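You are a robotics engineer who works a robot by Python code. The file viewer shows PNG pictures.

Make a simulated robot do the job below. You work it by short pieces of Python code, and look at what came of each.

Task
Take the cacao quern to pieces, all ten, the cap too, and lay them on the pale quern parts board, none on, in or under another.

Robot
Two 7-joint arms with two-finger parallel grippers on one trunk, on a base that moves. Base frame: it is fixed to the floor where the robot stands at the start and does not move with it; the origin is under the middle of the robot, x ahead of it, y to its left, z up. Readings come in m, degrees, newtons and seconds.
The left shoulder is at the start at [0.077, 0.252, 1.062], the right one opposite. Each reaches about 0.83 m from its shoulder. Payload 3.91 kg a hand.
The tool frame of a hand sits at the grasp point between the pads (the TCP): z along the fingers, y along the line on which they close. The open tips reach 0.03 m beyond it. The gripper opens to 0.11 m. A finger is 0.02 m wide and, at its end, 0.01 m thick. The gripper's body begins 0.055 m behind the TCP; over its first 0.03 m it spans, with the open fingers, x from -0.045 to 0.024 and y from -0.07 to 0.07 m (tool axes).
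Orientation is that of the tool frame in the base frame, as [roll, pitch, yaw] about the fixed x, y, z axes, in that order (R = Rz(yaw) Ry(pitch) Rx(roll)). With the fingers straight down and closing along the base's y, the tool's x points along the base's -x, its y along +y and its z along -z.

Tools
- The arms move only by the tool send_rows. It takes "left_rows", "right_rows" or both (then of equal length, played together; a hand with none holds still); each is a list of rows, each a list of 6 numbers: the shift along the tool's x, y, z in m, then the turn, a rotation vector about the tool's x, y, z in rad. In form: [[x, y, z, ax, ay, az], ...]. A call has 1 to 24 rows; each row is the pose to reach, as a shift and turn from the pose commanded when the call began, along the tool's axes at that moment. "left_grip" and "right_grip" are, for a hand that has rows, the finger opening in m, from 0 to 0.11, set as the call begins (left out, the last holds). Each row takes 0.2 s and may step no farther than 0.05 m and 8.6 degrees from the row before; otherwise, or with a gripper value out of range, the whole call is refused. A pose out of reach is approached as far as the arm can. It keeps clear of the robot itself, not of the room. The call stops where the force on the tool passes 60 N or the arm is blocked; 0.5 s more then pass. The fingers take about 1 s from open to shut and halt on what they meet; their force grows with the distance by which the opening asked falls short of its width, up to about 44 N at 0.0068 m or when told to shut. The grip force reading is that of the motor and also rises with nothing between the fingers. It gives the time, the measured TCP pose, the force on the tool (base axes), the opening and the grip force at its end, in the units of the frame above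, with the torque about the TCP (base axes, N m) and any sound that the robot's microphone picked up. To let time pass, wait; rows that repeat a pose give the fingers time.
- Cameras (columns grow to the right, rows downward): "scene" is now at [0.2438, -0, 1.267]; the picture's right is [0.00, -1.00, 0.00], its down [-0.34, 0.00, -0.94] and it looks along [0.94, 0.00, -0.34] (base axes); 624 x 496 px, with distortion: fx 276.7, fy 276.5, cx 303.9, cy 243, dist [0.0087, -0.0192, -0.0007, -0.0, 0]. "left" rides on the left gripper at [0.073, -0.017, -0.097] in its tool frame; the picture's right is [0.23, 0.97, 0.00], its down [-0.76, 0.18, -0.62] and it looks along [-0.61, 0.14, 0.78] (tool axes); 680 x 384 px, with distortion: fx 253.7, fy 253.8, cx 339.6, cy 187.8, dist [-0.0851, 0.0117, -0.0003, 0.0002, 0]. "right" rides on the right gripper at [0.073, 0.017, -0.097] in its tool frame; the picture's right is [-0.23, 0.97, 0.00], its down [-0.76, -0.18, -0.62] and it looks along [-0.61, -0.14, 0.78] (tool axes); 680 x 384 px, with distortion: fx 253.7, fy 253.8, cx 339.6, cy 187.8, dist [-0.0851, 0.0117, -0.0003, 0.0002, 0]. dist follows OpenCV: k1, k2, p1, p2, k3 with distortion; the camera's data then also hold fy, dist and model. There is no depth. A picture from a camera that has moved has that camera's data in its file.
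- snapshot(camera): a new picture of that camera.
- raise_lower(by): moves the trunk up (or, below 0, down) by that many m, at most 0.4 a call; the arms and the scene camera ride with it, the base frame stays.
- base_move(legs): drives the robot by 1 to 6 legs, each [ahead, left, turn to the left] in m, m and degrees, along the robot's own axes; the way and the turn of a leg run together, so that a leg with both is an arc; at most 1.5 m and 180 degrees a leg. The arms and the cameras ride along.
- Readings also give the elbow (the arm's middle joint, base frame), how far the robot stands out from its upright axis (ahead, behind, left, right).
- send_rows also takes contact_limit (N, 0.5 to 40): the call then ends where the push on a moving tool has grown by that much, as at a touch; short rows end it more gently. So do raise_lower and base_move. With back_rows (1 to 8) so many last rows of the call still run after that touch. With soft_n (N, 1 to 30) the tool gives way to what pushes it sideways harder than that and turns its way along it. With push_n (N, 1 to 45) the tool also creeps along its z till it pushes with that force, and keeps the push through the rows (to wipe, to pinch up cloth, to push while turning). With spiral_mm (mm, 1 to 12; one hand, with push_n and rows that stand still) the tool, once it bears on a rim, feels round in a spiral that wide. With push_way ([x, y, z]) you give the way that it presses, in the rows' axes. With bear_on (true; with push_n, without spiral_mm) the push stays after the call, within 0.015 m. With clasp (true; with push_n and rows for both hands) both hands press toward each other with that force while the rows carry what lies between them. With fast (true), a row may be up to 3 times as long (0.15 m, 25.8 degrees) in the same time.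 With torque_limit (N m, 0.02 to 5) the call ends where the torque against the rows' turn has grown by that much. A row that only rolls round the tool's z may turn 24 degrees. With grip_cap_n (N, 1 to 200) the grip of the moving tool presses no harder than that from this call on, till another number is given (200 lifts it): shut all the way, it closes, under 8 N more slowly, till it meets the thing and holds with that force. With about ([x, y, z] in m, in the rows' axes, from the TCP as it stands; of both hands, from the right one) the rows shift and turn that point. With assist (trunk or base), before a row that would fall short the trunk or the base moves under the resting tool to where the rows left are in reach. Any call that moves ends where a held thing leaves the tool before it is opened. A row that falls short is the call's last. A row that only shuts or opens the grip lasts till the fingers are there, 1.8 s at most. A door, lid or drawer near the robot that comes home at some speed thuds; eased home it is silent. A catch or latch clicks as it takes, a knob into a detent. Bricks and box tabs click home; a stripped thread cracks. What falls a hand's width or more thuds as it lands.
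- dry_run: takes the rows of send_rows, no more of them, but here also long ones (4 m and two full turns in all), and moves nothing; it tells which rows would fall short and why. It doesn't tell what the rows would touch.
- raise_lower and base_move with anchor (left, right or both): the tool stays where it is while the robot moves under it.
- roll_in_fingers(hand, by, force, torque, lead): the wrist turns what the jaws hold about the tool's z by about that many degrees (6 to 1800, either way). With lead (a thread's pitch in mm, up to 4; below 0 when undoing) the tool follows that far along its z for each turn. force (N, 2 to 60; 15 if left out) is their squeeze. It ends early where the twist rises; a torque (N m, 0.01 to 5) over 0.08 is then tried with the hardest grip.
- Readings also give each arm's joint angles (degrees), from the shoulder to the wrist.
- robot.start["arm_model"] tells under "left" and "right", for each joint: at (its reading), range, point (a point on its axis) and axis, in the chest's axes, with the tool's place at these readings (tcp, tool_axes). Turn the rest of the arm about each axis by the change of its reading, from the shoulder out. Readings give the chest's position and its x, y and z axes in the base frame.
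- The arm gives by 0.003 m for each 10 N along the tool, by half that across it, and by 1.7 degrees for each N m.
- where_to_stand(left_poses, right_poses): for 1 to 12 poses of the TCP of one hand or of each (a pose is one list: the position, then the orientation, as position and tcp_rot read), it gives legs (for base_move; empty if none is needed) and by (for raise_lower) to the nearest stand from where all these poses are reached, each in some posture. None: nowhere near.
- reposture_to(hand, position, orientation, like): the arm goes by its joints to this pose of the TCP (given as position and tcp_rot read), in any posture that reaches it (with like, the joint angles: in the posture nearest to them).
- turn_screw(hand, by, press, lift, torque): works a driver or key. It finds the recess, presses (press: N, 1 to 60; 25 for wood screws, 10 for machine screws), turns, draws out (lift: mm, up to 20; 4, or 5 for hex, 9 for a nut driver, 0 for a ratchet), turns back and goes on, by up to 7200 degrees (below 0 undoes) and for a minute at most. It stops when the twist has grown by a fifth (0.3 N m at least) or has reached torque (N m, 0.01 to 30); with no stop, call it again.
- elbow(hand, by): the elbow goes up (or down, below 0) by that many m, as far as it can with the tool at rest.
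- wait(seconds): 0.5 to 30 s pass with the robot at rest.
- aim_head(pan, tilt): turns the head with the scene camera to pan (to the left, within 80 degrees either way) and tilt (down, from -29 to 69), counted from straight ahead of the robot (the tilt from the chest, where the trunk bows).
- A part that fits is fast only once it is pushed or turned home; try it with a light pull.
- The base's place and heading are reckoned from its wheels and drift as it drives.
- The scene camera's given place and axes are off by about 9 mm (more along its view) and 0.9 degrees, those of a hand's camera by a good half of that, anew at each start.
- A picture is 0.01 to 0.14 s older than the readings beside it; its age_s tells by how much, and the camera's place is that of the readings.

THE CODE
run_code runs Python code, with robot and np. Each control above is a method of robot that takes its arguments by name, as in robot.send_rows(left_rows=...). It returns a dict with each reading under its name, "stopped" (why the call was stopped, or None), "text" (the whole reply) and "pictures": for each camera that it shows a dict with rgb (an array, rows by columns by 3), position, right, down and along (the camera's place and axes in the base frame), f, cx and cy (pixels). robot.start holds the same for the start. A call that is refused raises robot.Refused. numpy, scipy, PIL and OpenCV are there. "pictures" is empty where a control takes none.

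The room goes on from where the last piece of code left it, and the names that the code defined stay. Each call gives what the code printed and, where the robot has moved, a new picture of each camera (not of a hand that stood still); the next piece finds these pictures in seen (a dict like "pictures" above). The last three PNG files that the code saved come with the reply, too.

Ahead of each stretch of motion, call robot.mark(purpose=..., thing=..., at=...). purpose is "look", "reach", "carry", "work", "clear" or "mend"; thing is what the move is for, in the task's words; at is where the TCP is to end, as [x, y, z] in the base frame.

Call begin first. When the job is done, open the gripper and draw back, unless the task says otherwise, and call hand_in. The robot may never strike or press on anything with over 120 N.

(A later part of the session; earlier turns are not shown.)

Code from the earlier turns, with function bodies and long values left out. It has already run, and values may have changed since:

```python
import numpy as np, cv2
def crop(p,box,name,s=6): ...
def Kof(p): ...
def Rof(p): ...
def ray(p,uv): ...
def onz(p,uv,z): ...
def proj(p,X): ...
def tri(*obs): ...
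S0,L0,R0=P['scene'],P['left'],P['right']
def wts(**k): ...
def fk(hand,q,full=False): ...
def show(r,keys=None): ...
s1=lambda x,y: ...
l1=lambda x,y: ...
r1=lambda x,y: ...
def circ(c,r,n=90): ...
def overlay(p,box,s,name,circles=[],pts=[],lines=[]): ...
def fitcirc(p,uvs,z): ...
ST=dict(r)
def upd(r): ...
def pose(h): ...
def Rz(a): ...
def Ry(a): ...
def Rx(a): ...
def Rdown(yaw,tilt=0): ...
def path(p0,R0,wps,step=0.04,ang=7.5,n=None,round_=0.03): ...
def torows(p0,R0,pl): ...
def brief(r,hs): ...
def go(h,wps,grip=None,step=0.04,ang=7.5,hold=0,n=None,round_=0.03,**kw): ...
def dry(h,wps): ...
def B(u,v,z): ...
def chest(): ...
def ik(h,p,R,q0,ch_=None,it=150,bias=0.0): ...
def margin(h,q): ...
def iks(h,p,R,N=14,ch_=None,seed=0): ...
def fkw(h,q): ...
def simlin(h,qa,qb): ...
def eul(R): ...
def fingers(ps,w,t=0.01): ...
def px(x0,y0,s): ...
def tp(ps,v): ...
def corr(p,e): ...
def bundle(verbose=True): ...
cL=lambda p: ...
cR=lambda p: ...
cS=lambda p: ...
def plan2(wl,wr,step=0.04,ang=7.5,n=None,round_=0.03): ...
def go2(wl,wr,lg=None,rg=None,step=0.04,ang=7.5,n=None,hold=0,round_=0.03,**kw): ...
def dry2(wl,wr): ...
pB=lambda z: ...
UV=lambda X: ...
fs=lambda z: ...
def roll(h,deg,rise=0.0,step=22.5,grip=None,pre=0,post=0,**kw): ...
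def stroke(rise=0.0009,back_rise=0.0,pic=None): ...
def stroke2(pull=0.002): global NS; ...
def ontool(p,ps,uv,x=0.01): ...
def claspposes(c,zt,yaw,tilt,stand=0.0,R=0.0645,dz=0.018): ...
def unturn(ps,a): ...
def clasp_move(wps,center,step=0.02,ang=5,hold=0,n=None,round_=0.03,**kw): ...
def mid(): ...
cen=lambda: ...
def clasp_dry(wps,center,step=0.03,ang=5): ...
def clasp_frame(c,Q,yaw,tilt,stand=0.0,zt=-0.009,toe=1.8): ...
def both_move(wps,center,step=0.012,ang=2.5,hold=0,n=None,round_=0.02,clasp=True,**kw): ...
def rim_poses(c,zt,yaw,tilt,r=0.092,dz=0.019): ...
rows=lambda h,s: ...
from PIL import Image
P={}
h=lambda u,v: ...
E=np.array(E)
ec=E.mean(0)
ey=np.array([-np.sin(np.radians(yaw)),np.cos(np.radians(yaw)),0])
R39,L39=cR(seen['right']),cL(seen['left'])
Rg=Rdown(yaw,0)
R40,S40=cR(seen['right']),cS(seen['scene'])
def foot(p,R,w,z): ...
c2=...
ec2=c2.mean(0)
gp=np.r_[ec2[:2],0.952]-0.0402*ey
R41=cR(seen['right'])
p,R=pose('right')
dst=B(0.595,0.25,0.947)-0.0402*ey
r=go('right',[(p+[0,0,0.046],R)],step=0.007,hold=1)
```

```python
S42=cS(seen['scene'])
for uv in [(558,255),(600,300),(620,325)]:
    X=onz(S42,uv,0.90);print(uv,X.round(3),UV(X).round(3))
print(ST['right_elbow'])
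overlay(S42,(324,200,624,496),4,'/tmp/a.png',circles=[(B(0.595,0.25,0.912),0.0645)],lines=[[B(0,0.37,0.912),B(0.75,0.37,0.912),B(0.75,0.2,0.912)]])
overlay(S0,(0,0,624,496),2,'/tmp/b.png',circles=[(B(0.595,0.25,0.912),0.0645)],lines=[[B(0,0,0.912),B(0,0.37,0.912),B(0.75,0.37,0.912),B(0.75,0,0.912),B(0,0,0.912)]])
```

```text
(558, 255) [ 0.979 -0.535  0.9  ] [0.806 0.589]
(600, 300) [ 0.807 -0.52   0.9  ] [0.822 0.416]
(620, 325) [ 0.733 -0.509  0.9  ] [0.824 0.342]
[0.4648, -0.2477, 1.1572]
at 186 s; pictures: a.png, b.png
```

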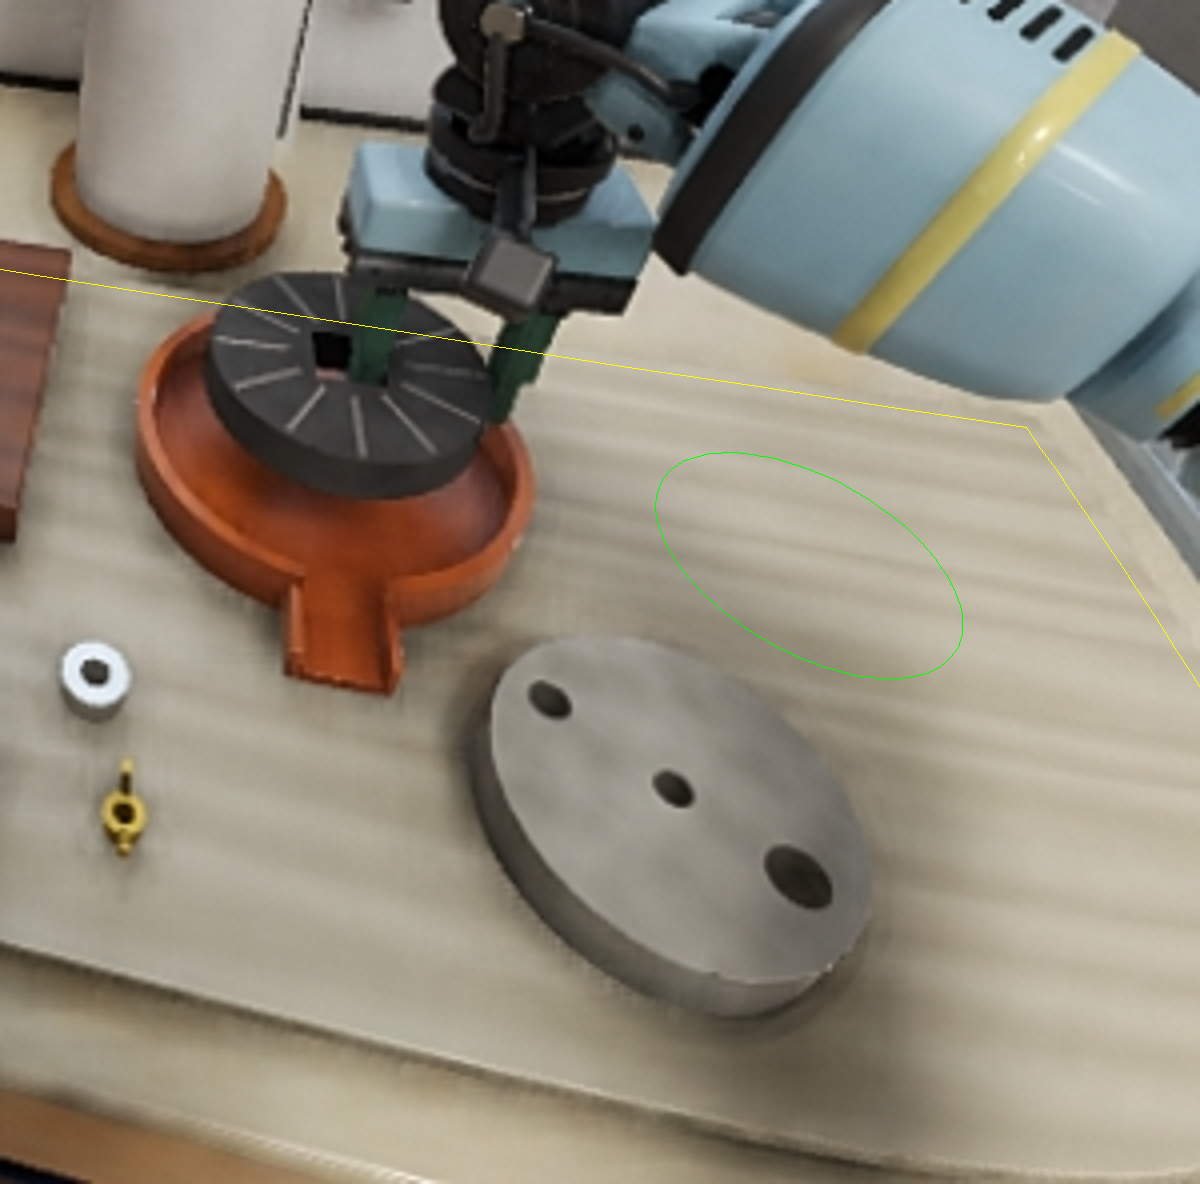

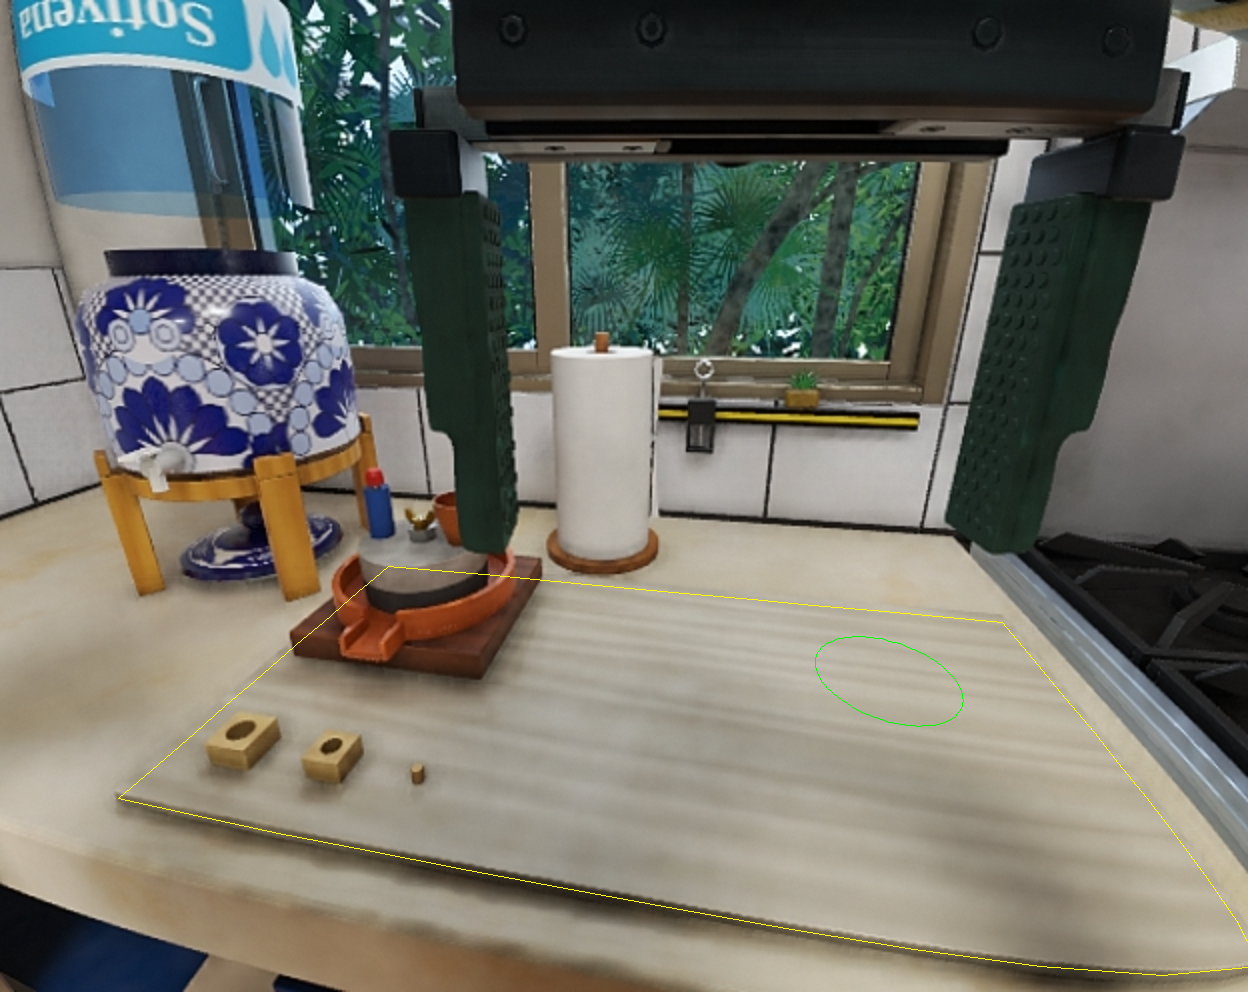

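```python
p,R=pose('right')
dst=B(0.585,0.255,0.946)-0.0402*ey
robot.mark(purpose='carry',thing='bed stone',at=[float(v) for v in dst])
r=go('right',[(np.r_[dst[:2],p[2]+0.002],R),(dst+[0,0,0.012],R)],step=0.018,round_=0.025)
if r['stopped'] is None and r['right_grip_width']>0.045:
    p,R=pose('right')
    r=go('right',[(np.r_[p[:2],0.940],R)],step=0.003,contact_limit=6)
```

```text
t 190.1 stopped: None
  right [0.6837, -0.298, 0.9592] [-179.8, -0.3, 172.1] F [0.0, -0.4, -8.2] M [-0.29, 0.04, 0.01] w 0.0485 gf 43.6 q [100.2, 45.9, -77.0, 71.1, -99.1, 92.4, -155.4]
  > right joints allow a turn about the tool's z of: [330.0, -10.0]
t 191.7 stopped: None
  right [0.6829, -0.298, 0.9425] [-180.0, 0.0, 172.0] F [0.6, 2.3, -4.8] M [-0.27, 0.04, 0.0] w 0.0485 gf 43.9 q [98.7, 45.7, -77.2, 70.5, -99.6, 90.4, -155.8]
  > right joints allow a turn about the tool's z of: [330.0, -10.0]
at 192 s; pictures: scene, right
```

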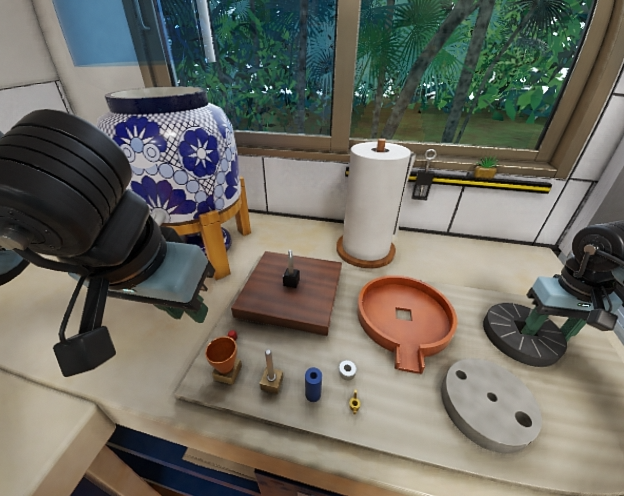

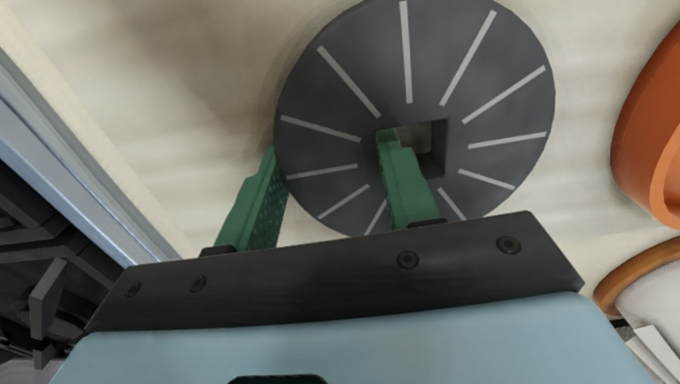

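```python
R43=cR(seen['right'])
crop(R40,(355,80,435,160),'/tmp/a.png',12)
crop(R43,(365,110,460,190),'/tmp/b.png',10)
for z in (0.916,0.918,0.920,0.922,0.912):
    print(z,((proj(R40,np.r_[c2[2,:2],z])[0]+0.5-[355,80])*12).round())
crop(cS(seen['scene']),(470,280,600,380),'/tmp/c.png',8)
```

```text
0.916 [690. 496.]
0.918 [698. 510.]
0.92 [706. 524.]
0.922 [714. 539.]
0.912 [674. 468.]
at 192 s; pictures: a.png, b.png, c.png
```

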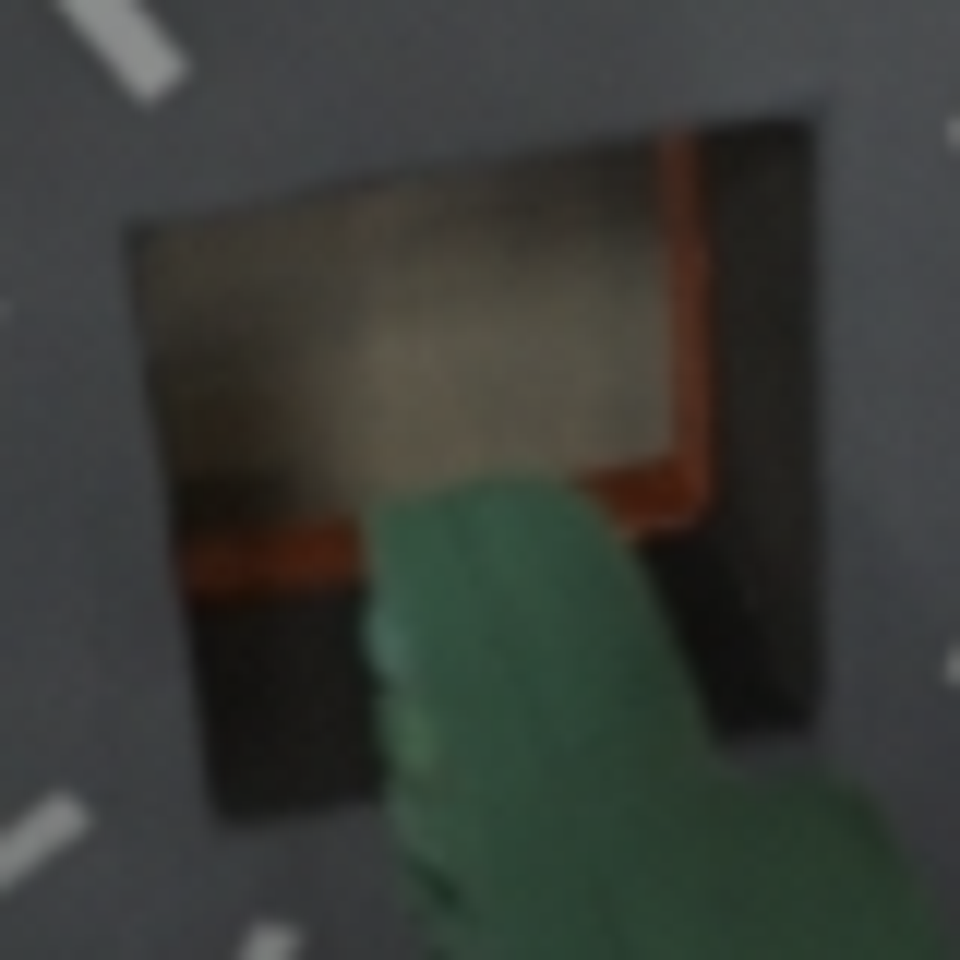

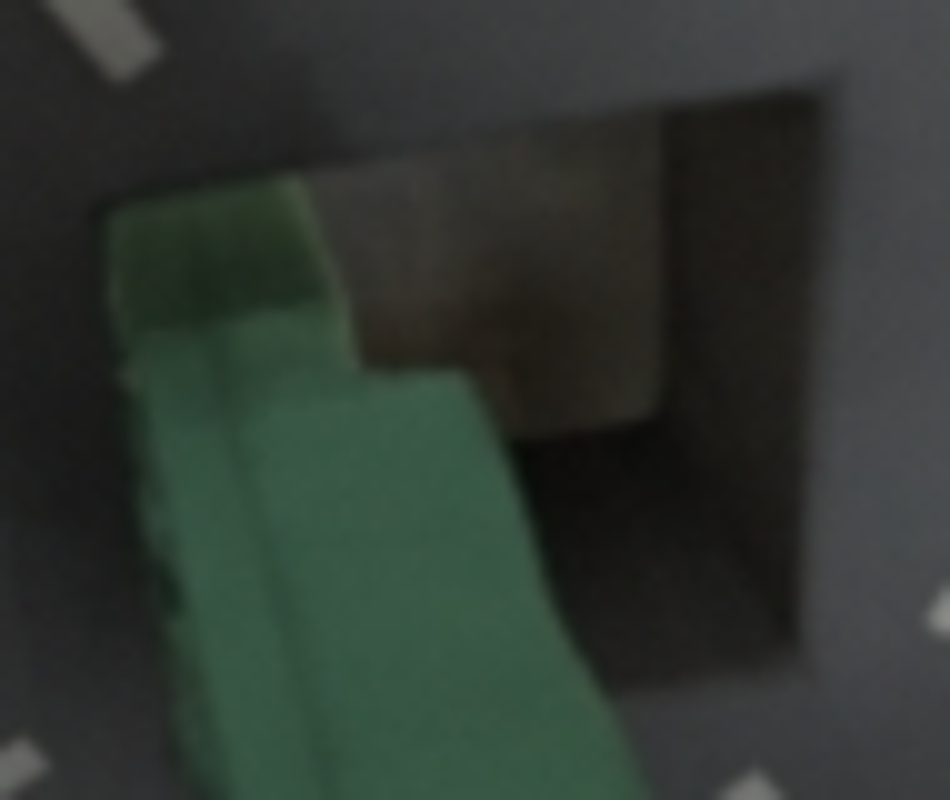

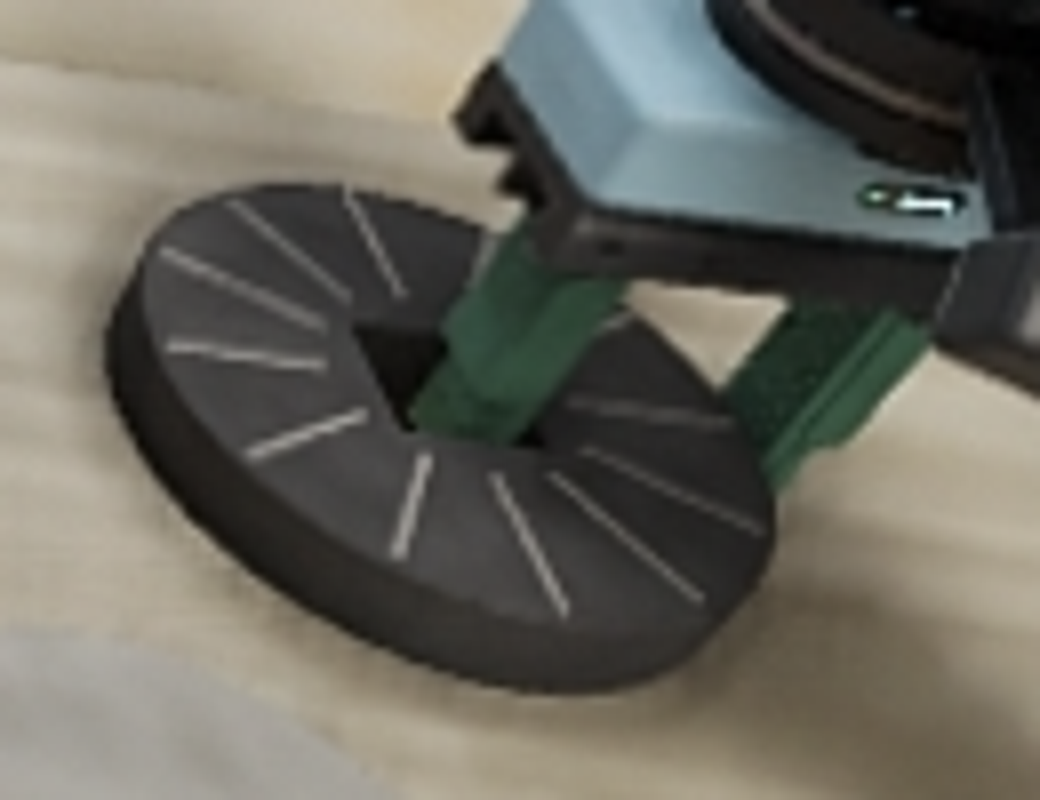

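```python
p,R=pose('right')
end=np.array([0.55,-0.30,1.11])
dry('right',[(p+[0,0,0.05],Rg),(end,Rdown(-8,15))])
robot.mark(purpose='clear',thing='bed stone',at=[float(v) for v in end])
r=upd(robot.send_rows(right_rows=[[0]*6],right_grip=0.062));brief(r,['right'])
p,R=pose('right')
if r['stopped'] is None and r['right_grip_width']>0.057:
    wr=path(p,R,[(p+[0,0,0.03],R)],step=0.015)
    wr+=path(p+[0,0,0.03],R,[(p+[0,0,0.075],R),(end,Rdown(-8,15))],step=0.03,round_=0.03)
    rr=torows(p,R,wr)
    r=upd(robot.send_rows(right_rows=rr,left_rows=[[0]*6]*len(rr),left_grip=0.062));brief(r,['left','right'])
```

```text
every row is in reach
t 192.5 stopped: None
  right [0.6833, -0.2973, 0.9428] [-180.0, 0.0, 172.1] F [0.9, -0.7, 2.2] M [0.04, -0.07, 0.03] w 0.0619 gf 0.0 q [98.5, 45.8, -77.3, 70.8, -99.6, 90.2, -155.6]
  > right joints allow a turn about the tool's z of: [330.0, -10.0]
t 194.9 stopped: None
  left [0.5478, 0.2999, 1.1226] [-179.9, 19.8, 172.2] F [0.4, 1.1, -0.1] M [-0.02, -0.01, -0.01] w 0.0616 gf 0.0 q [122.6, 53.1, -76.3, 136.9, -88.6, 98.2, -97.0]
  right [0.5485, -0.2996, 1.1087] [-179.9, 14.8, 171.9] F [-1.0, -0.6, 0.3] M [-0.04, 0.02, -0.01] w 0.0619 gf 0.1 q [107.4, 73.1, -65.9, 113.8, -92.8, 97.6, -140.0]
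  > left joints allow a turn about the tool's z of: [70.0, -270.0]
  > right joints allow a turn about the tool's z of: [310.0, -30.0]
at 195 s; pictures: scene, right, left
```

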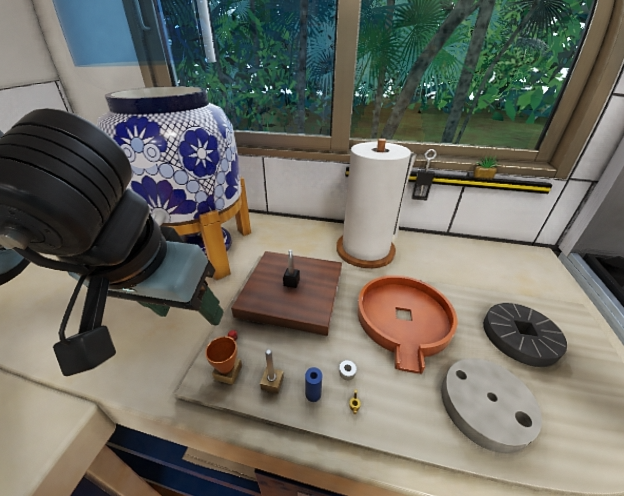

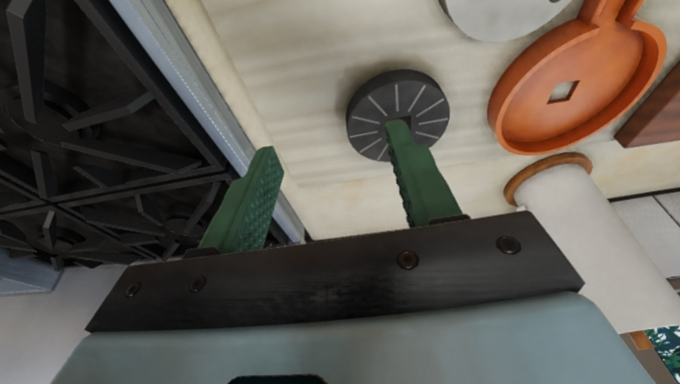

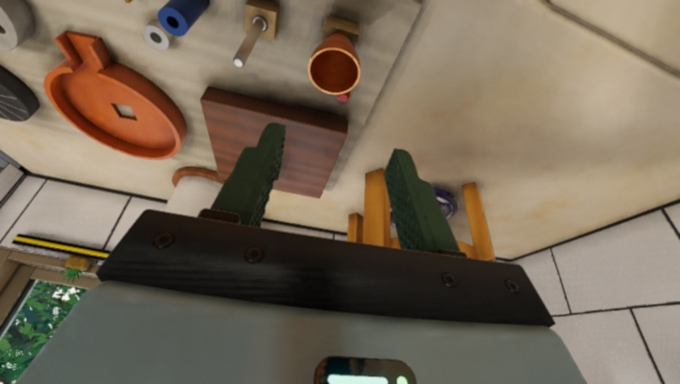

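```python
S44,L44,R44=cS(seen['scene']),cL(seen['left']),cR(seen['right'])
crop(S44,(165,230,395,440),'/tmp/a.png',6)
overlay(S44,(165,220,624,496),3,'/tmp/b.png',lines=[[B(0,0,0.912),B(0,0.37,0.912),B(0.75,0.37,0.912),B(0.75,0.15,0.912)],[B(0,0,0.912),B(0.65,0,0.912)]])
crop(L44,(130,0,440,220),'/tmp/c.png',5)
X,e=tri((S44,(232.5,334)),(L44,(343,98)));print('cap',X.round(3),e,UV(X).round(3))
X=onz(S44,(525,328),0.937);print('bed',X.round(3),UV(X).round(3))
X=onz(S44,(403.5,314),0.92);print('tray',X.round(3),UV(X).round(3))
X=onz(S44,(491.5,397),0.942);print('runner',X.round(3),UV(X).round(3))
```

```text
cap [0.655 0.298 0.923] [0.0016, 0.0016] [0.044 0.121]
bed [ 0.688 -0.26   0.937] [0.587 0.253]
tray [ 0.725 -0.043  0.92 ] [0.367 0.251]
runner [ 0.55  -0.13   0.942] [0.484 0.094]
at 195 s; pictures: a.png, b.png, c.png
```

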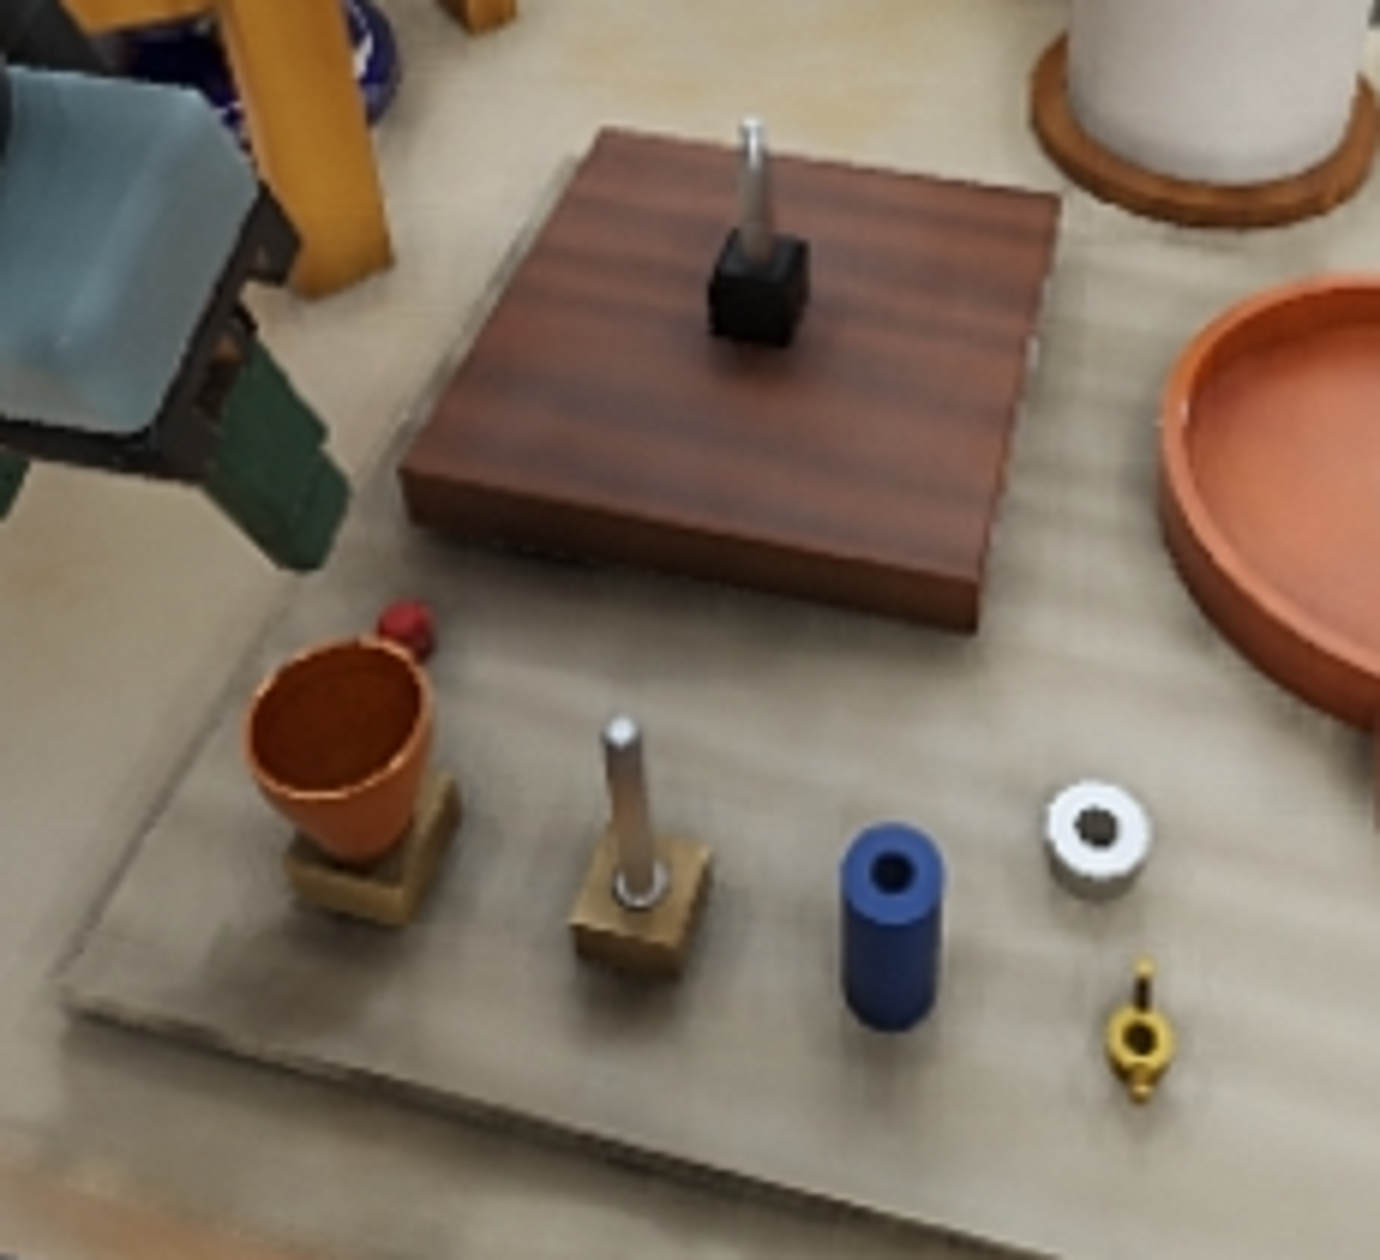

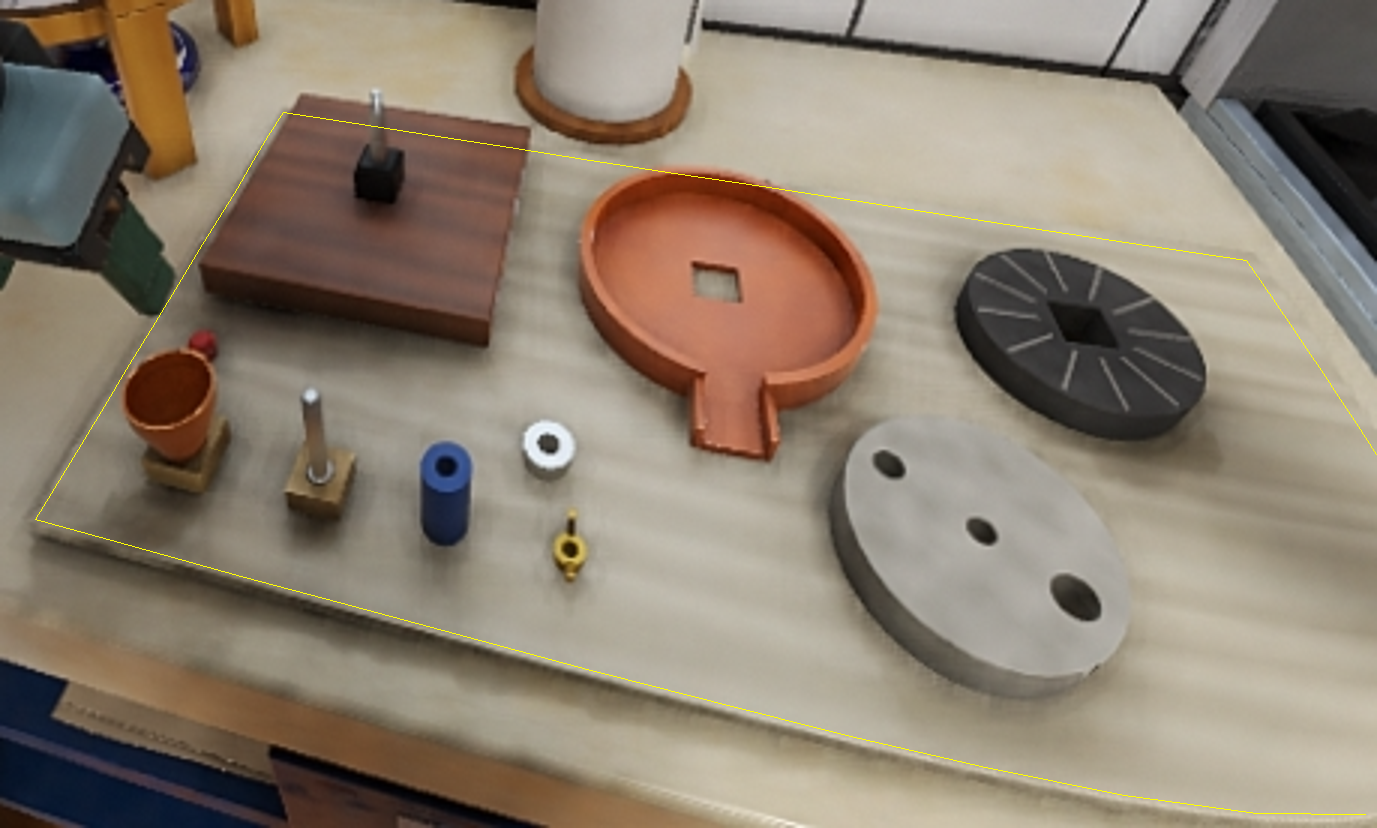

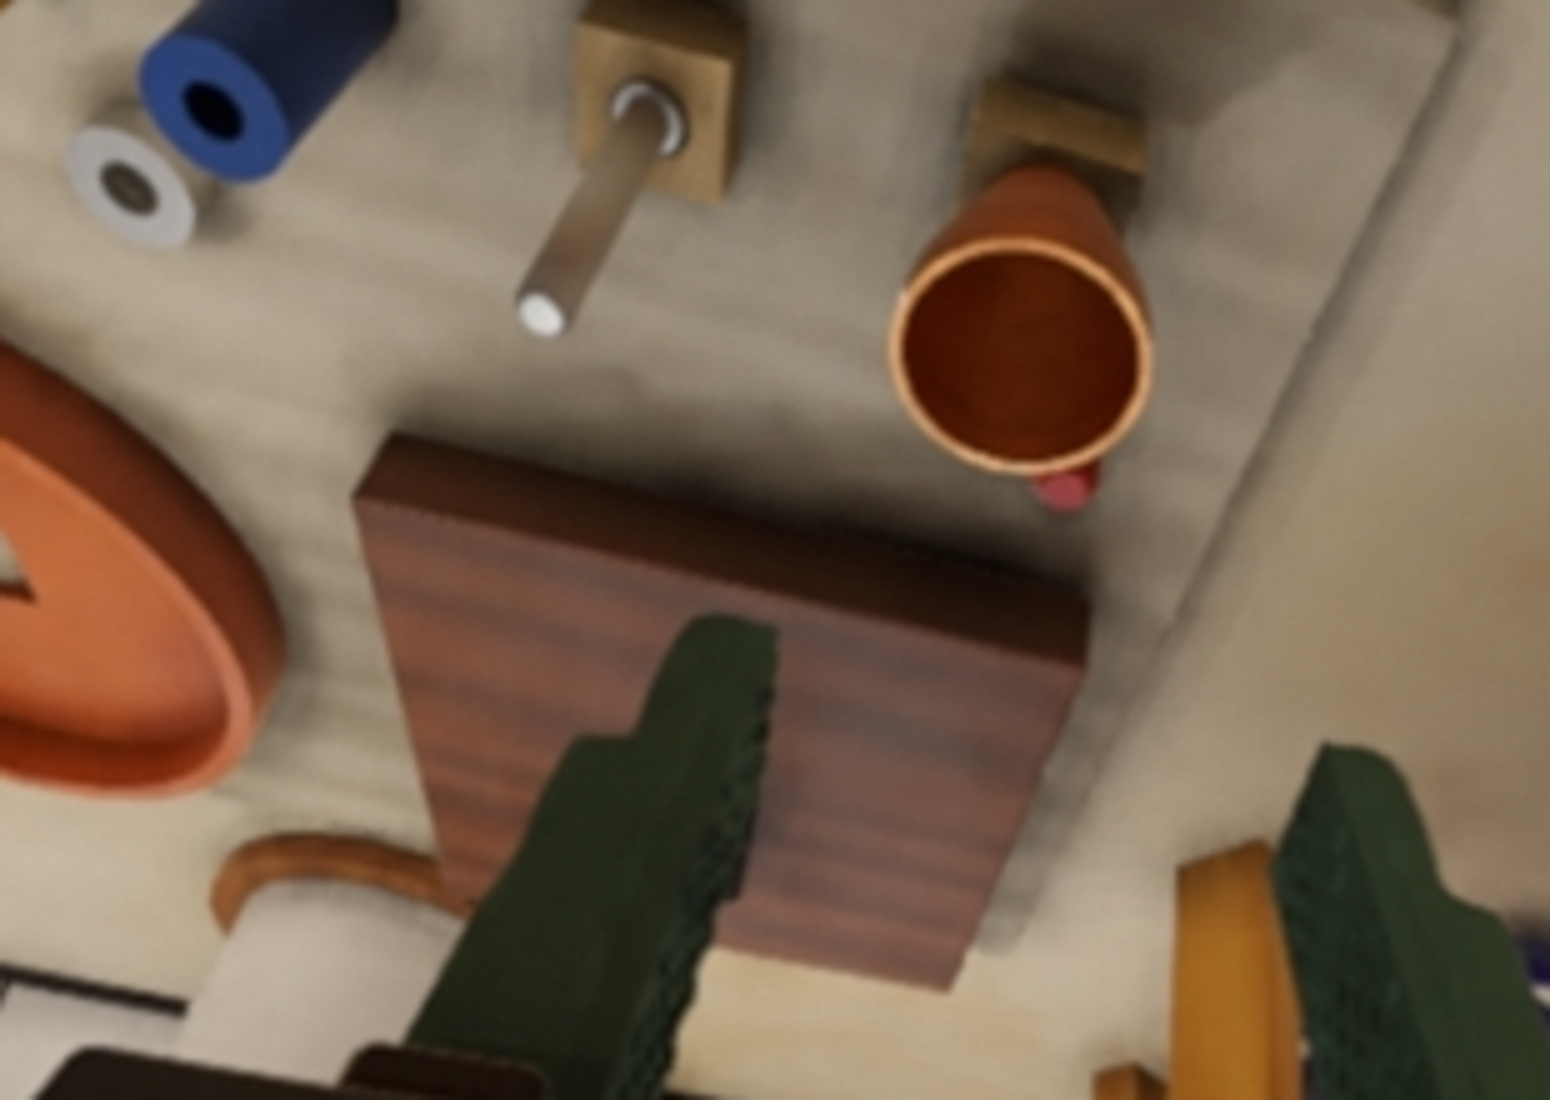

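```python
def enh(p,box,name,s,g=0.45):
    im=Image.fromarray(p['rgb']).crop(box);im=im.resize((im.width*s,im.height*s),Image.LANCZOS)
    a=(np.array(im)/255.)**g;a=(a-a.min())/(a.max()-a.min())
    Image.fromarray((a*255).astype(np.uint8)).save(name)
enh(L39,(470,135,580,235),'/tmp/a.png',10)
enh(P['left'],(485,195,600,285),'/tmp/b.png',10)
for n in ['S0','S1','S2','S3','S4','S5','S6','S7','S12','S13','S14','S17','S18','S20','S25','S26','S27','S28','S29','S31','S35','S36','S37','S38','S40','S42','S44']:
    p=globals()[n];print(n,np.round(p['position'],4),np.round(p['along'],3))
enh(S44,(225,240,350,340),'/tmp/c.png',10,0.7)
```

```text
S0 [ 0.2438 -0.      1.267 ] [ 0.939  0.    -0.343]
S1 [0.3734 0.0629 1.2673] [ 0.88  -0.33  -0.342]
S2 [0.3342 0.0791 1.3886] [ 0.879 -0.33  -0.343]
S3 [0.3296 0.1007 1.367 ] [ 0.806 -0.139 -0.575]
S4 [0.33   0.1004 1.3669] [ 0.806 -0.139 -0.575]
S5 [0.3313 0.0999 1.3644] [ 0.806 -0.139 -0.575]
S6 [0.3313 0.0999 1.3644] [ 0.806 -0.139 -0.575]
S7 [0.3294 0.1005 1.3679] [ 0.806 -0.139 -0.575]
S12 [0.3253 0.1026 1.3753] [ 0.806 -0.139 -0.575]
S13 [0.3255 0.1021 1.3752] [ 0.806 -0.139 -0.575]
S14 [0.3255 0.1021 1.3752] [ 0.806 -0.139 -0.575]
S17 [0.3253 0.102  1.3752] [ 0.806 -0.139 -0.575]
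S18 [0.3247 0.1023 1.377 ] [ 0.806 -0.139 -0.575]
S20 [0.3258 0.1019 1.3747] [ 0.806 -0.139 -0.575]
S25 [0.3257 0.102  1.3746] [ 0.806 -0.139 -0.575]
S26 [0.3318 0.1435 1.3748] [ 0.817  0.046 -0.575]
S27 [0.3318 0.1435 1.3748] [ 0.817  0.046 -0.575]
S28 [0.3318 0.1437 1.3747] [ 0.817  0.046 -0.575]
S29 [0.3328 0.1435 1.3746] [ 0.816  0.046 -0.576]
S31 [0.3307 0.1439 1.3766] [ 0.817  0.046 -0.575]
S35 [0.3322 0.1434 1.3741] [ 0.817  0.046 -0.575]
S36 [0.3334 0.1436 1.3738] [ 0.816  0.046 -0.576]
S37 [0.3334 0.1435 1.3741] [ 0.816  0.046 -0.576]
S38 [0.334  0.143  1.3733] [ 0.816  0.046 -0.576]
S40 [0.3284 0.1416 1.3718] [ 0.816  0.047 -0.576]
S42 [0.3289 0.1418 1.3718] [ 0.816  0.047 -0.577]
S44 [0.3281 0.1419 1.3719] [ 0.816  0.047 -0.576]
at 195 s; pictures: a.png, b.png, c.png
```

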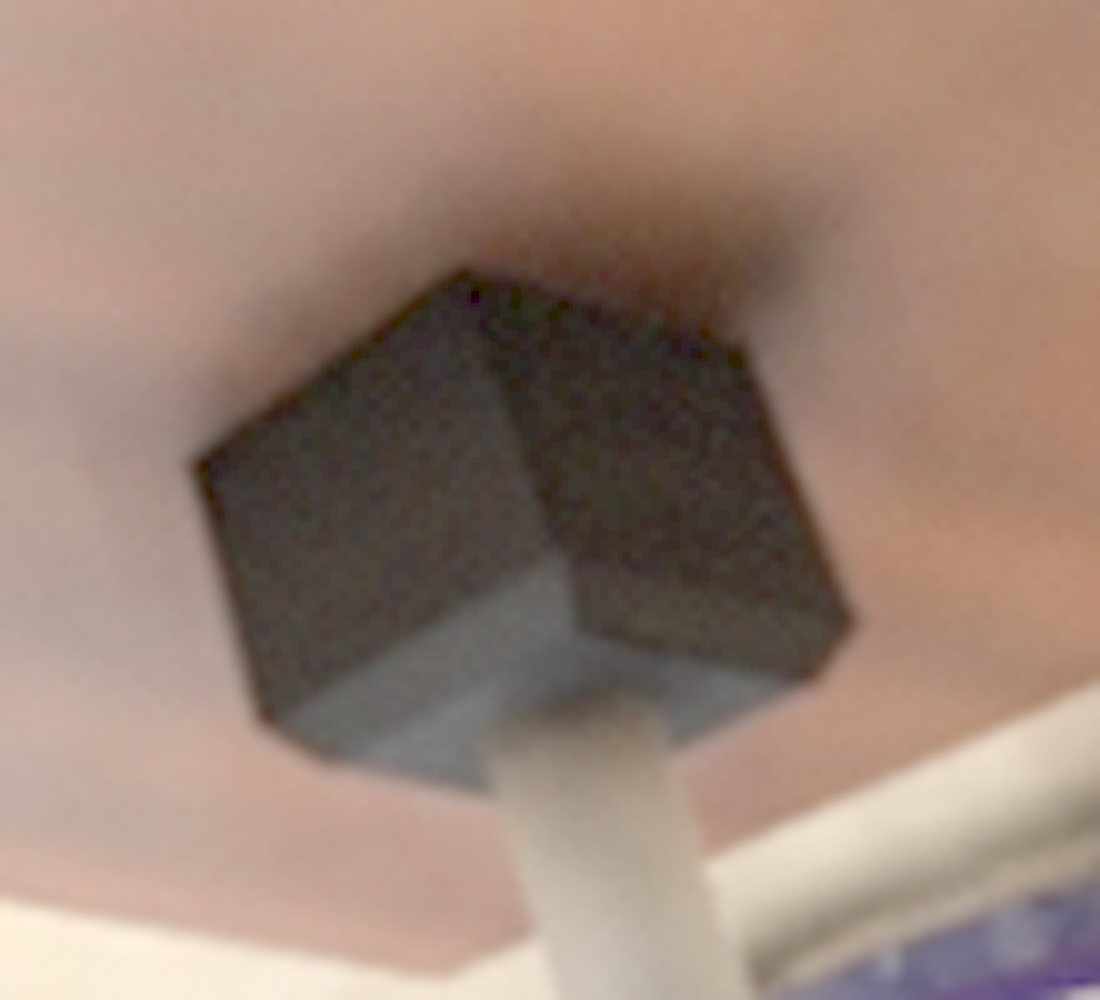

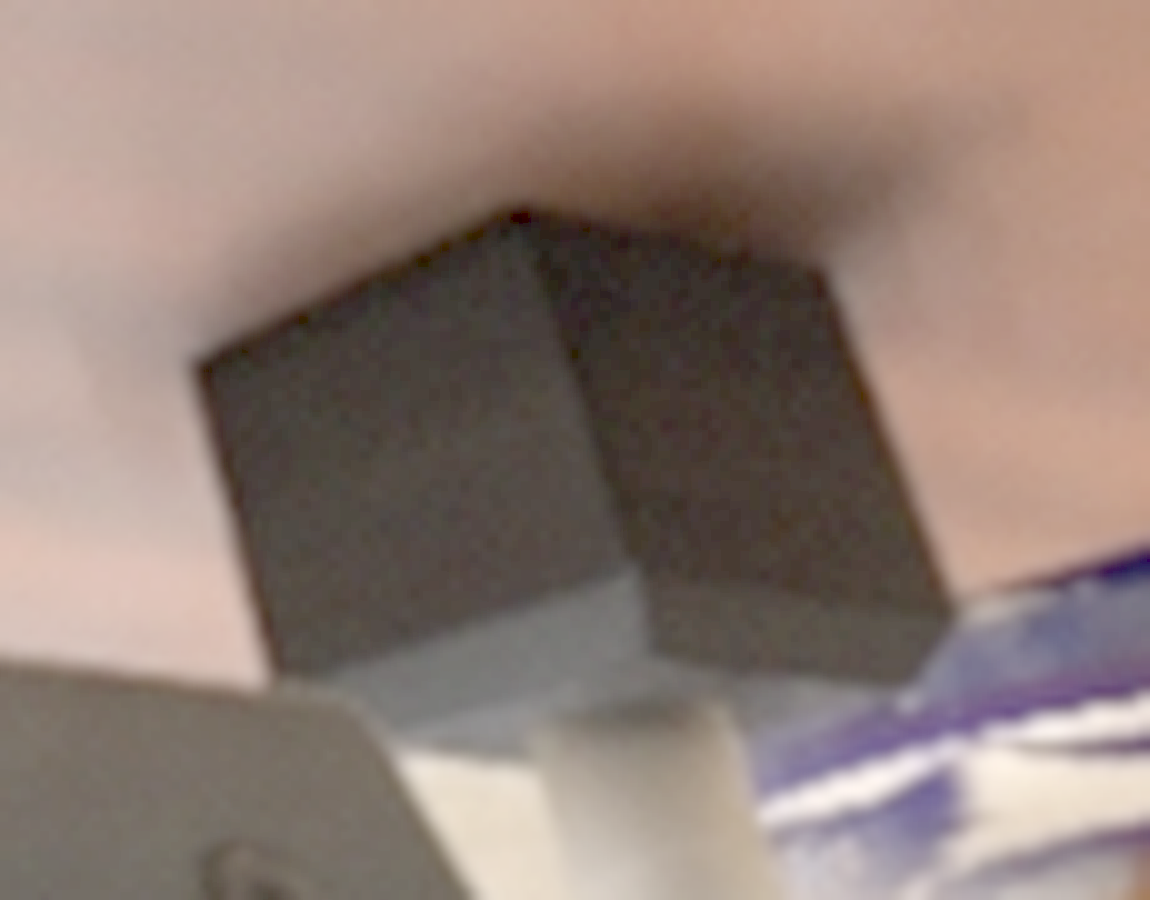

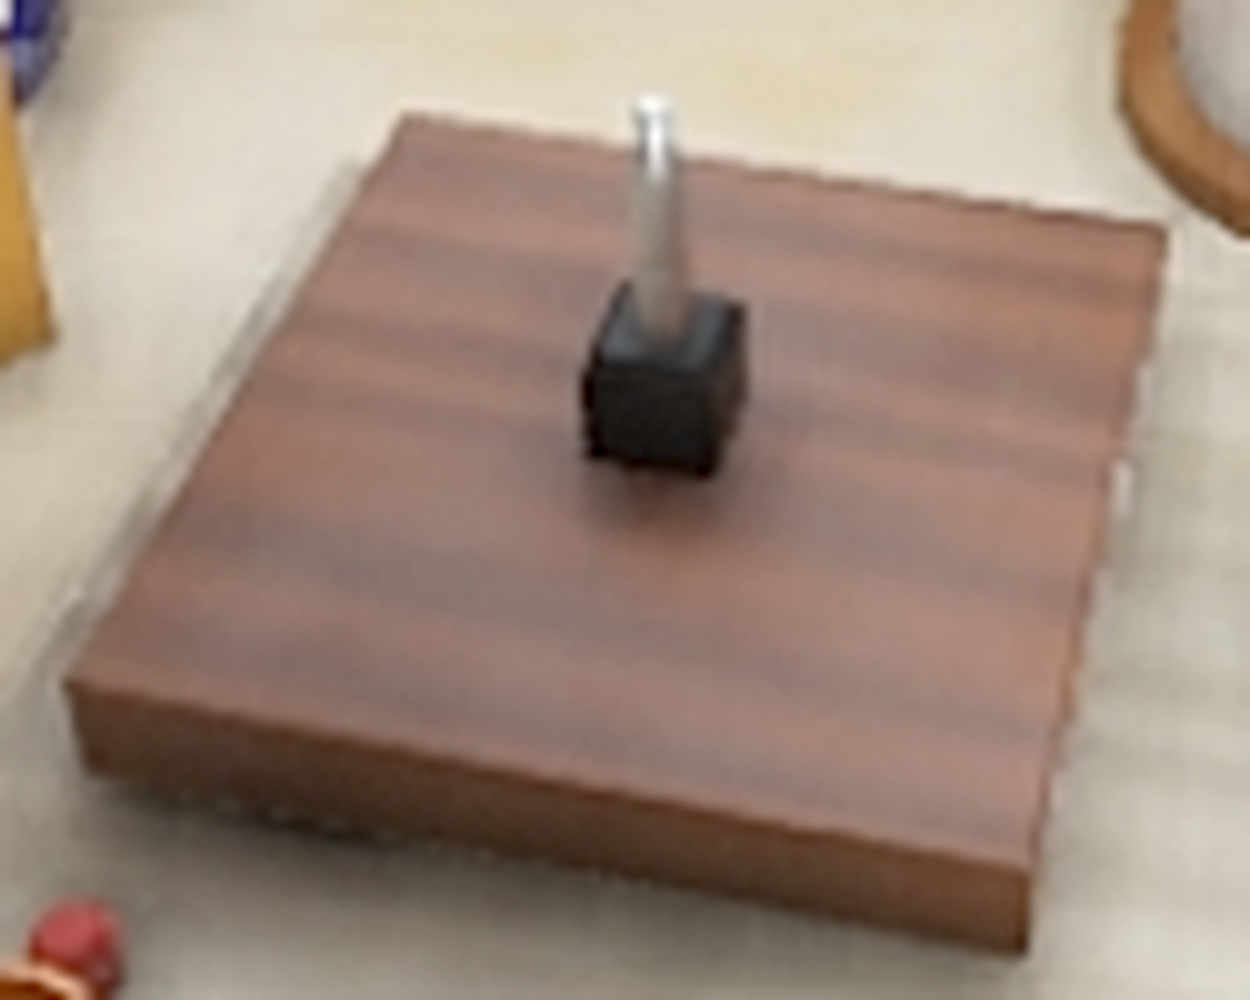

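```python
Xs=onz(S44,(225+112.2,240+48.5),0.9415);print(Xs.round(3),UV(Xs).round(3))
for n,p in (('R40',R40),('R41',R41),('L39',L39)):
    print(n,proj(p,Xs).round())
enh(R40,(520,0,680,230),'/tmp/a.png',5,0.6)
enh(R41,(540,0,680,260),'/tmp/b.png',5,0.6)
enh(L39,(360,0,680,240),'/tmp/c.png',4,0.6)
```

```text
[0.769 0.094 0.942] [0.224 0.27 ]
R40 [[616. 111.]]
R41 [[680. 138.]]
L39 [[399. 150.]]
at 195 s; pictures: a.png, b.png, c.png
```

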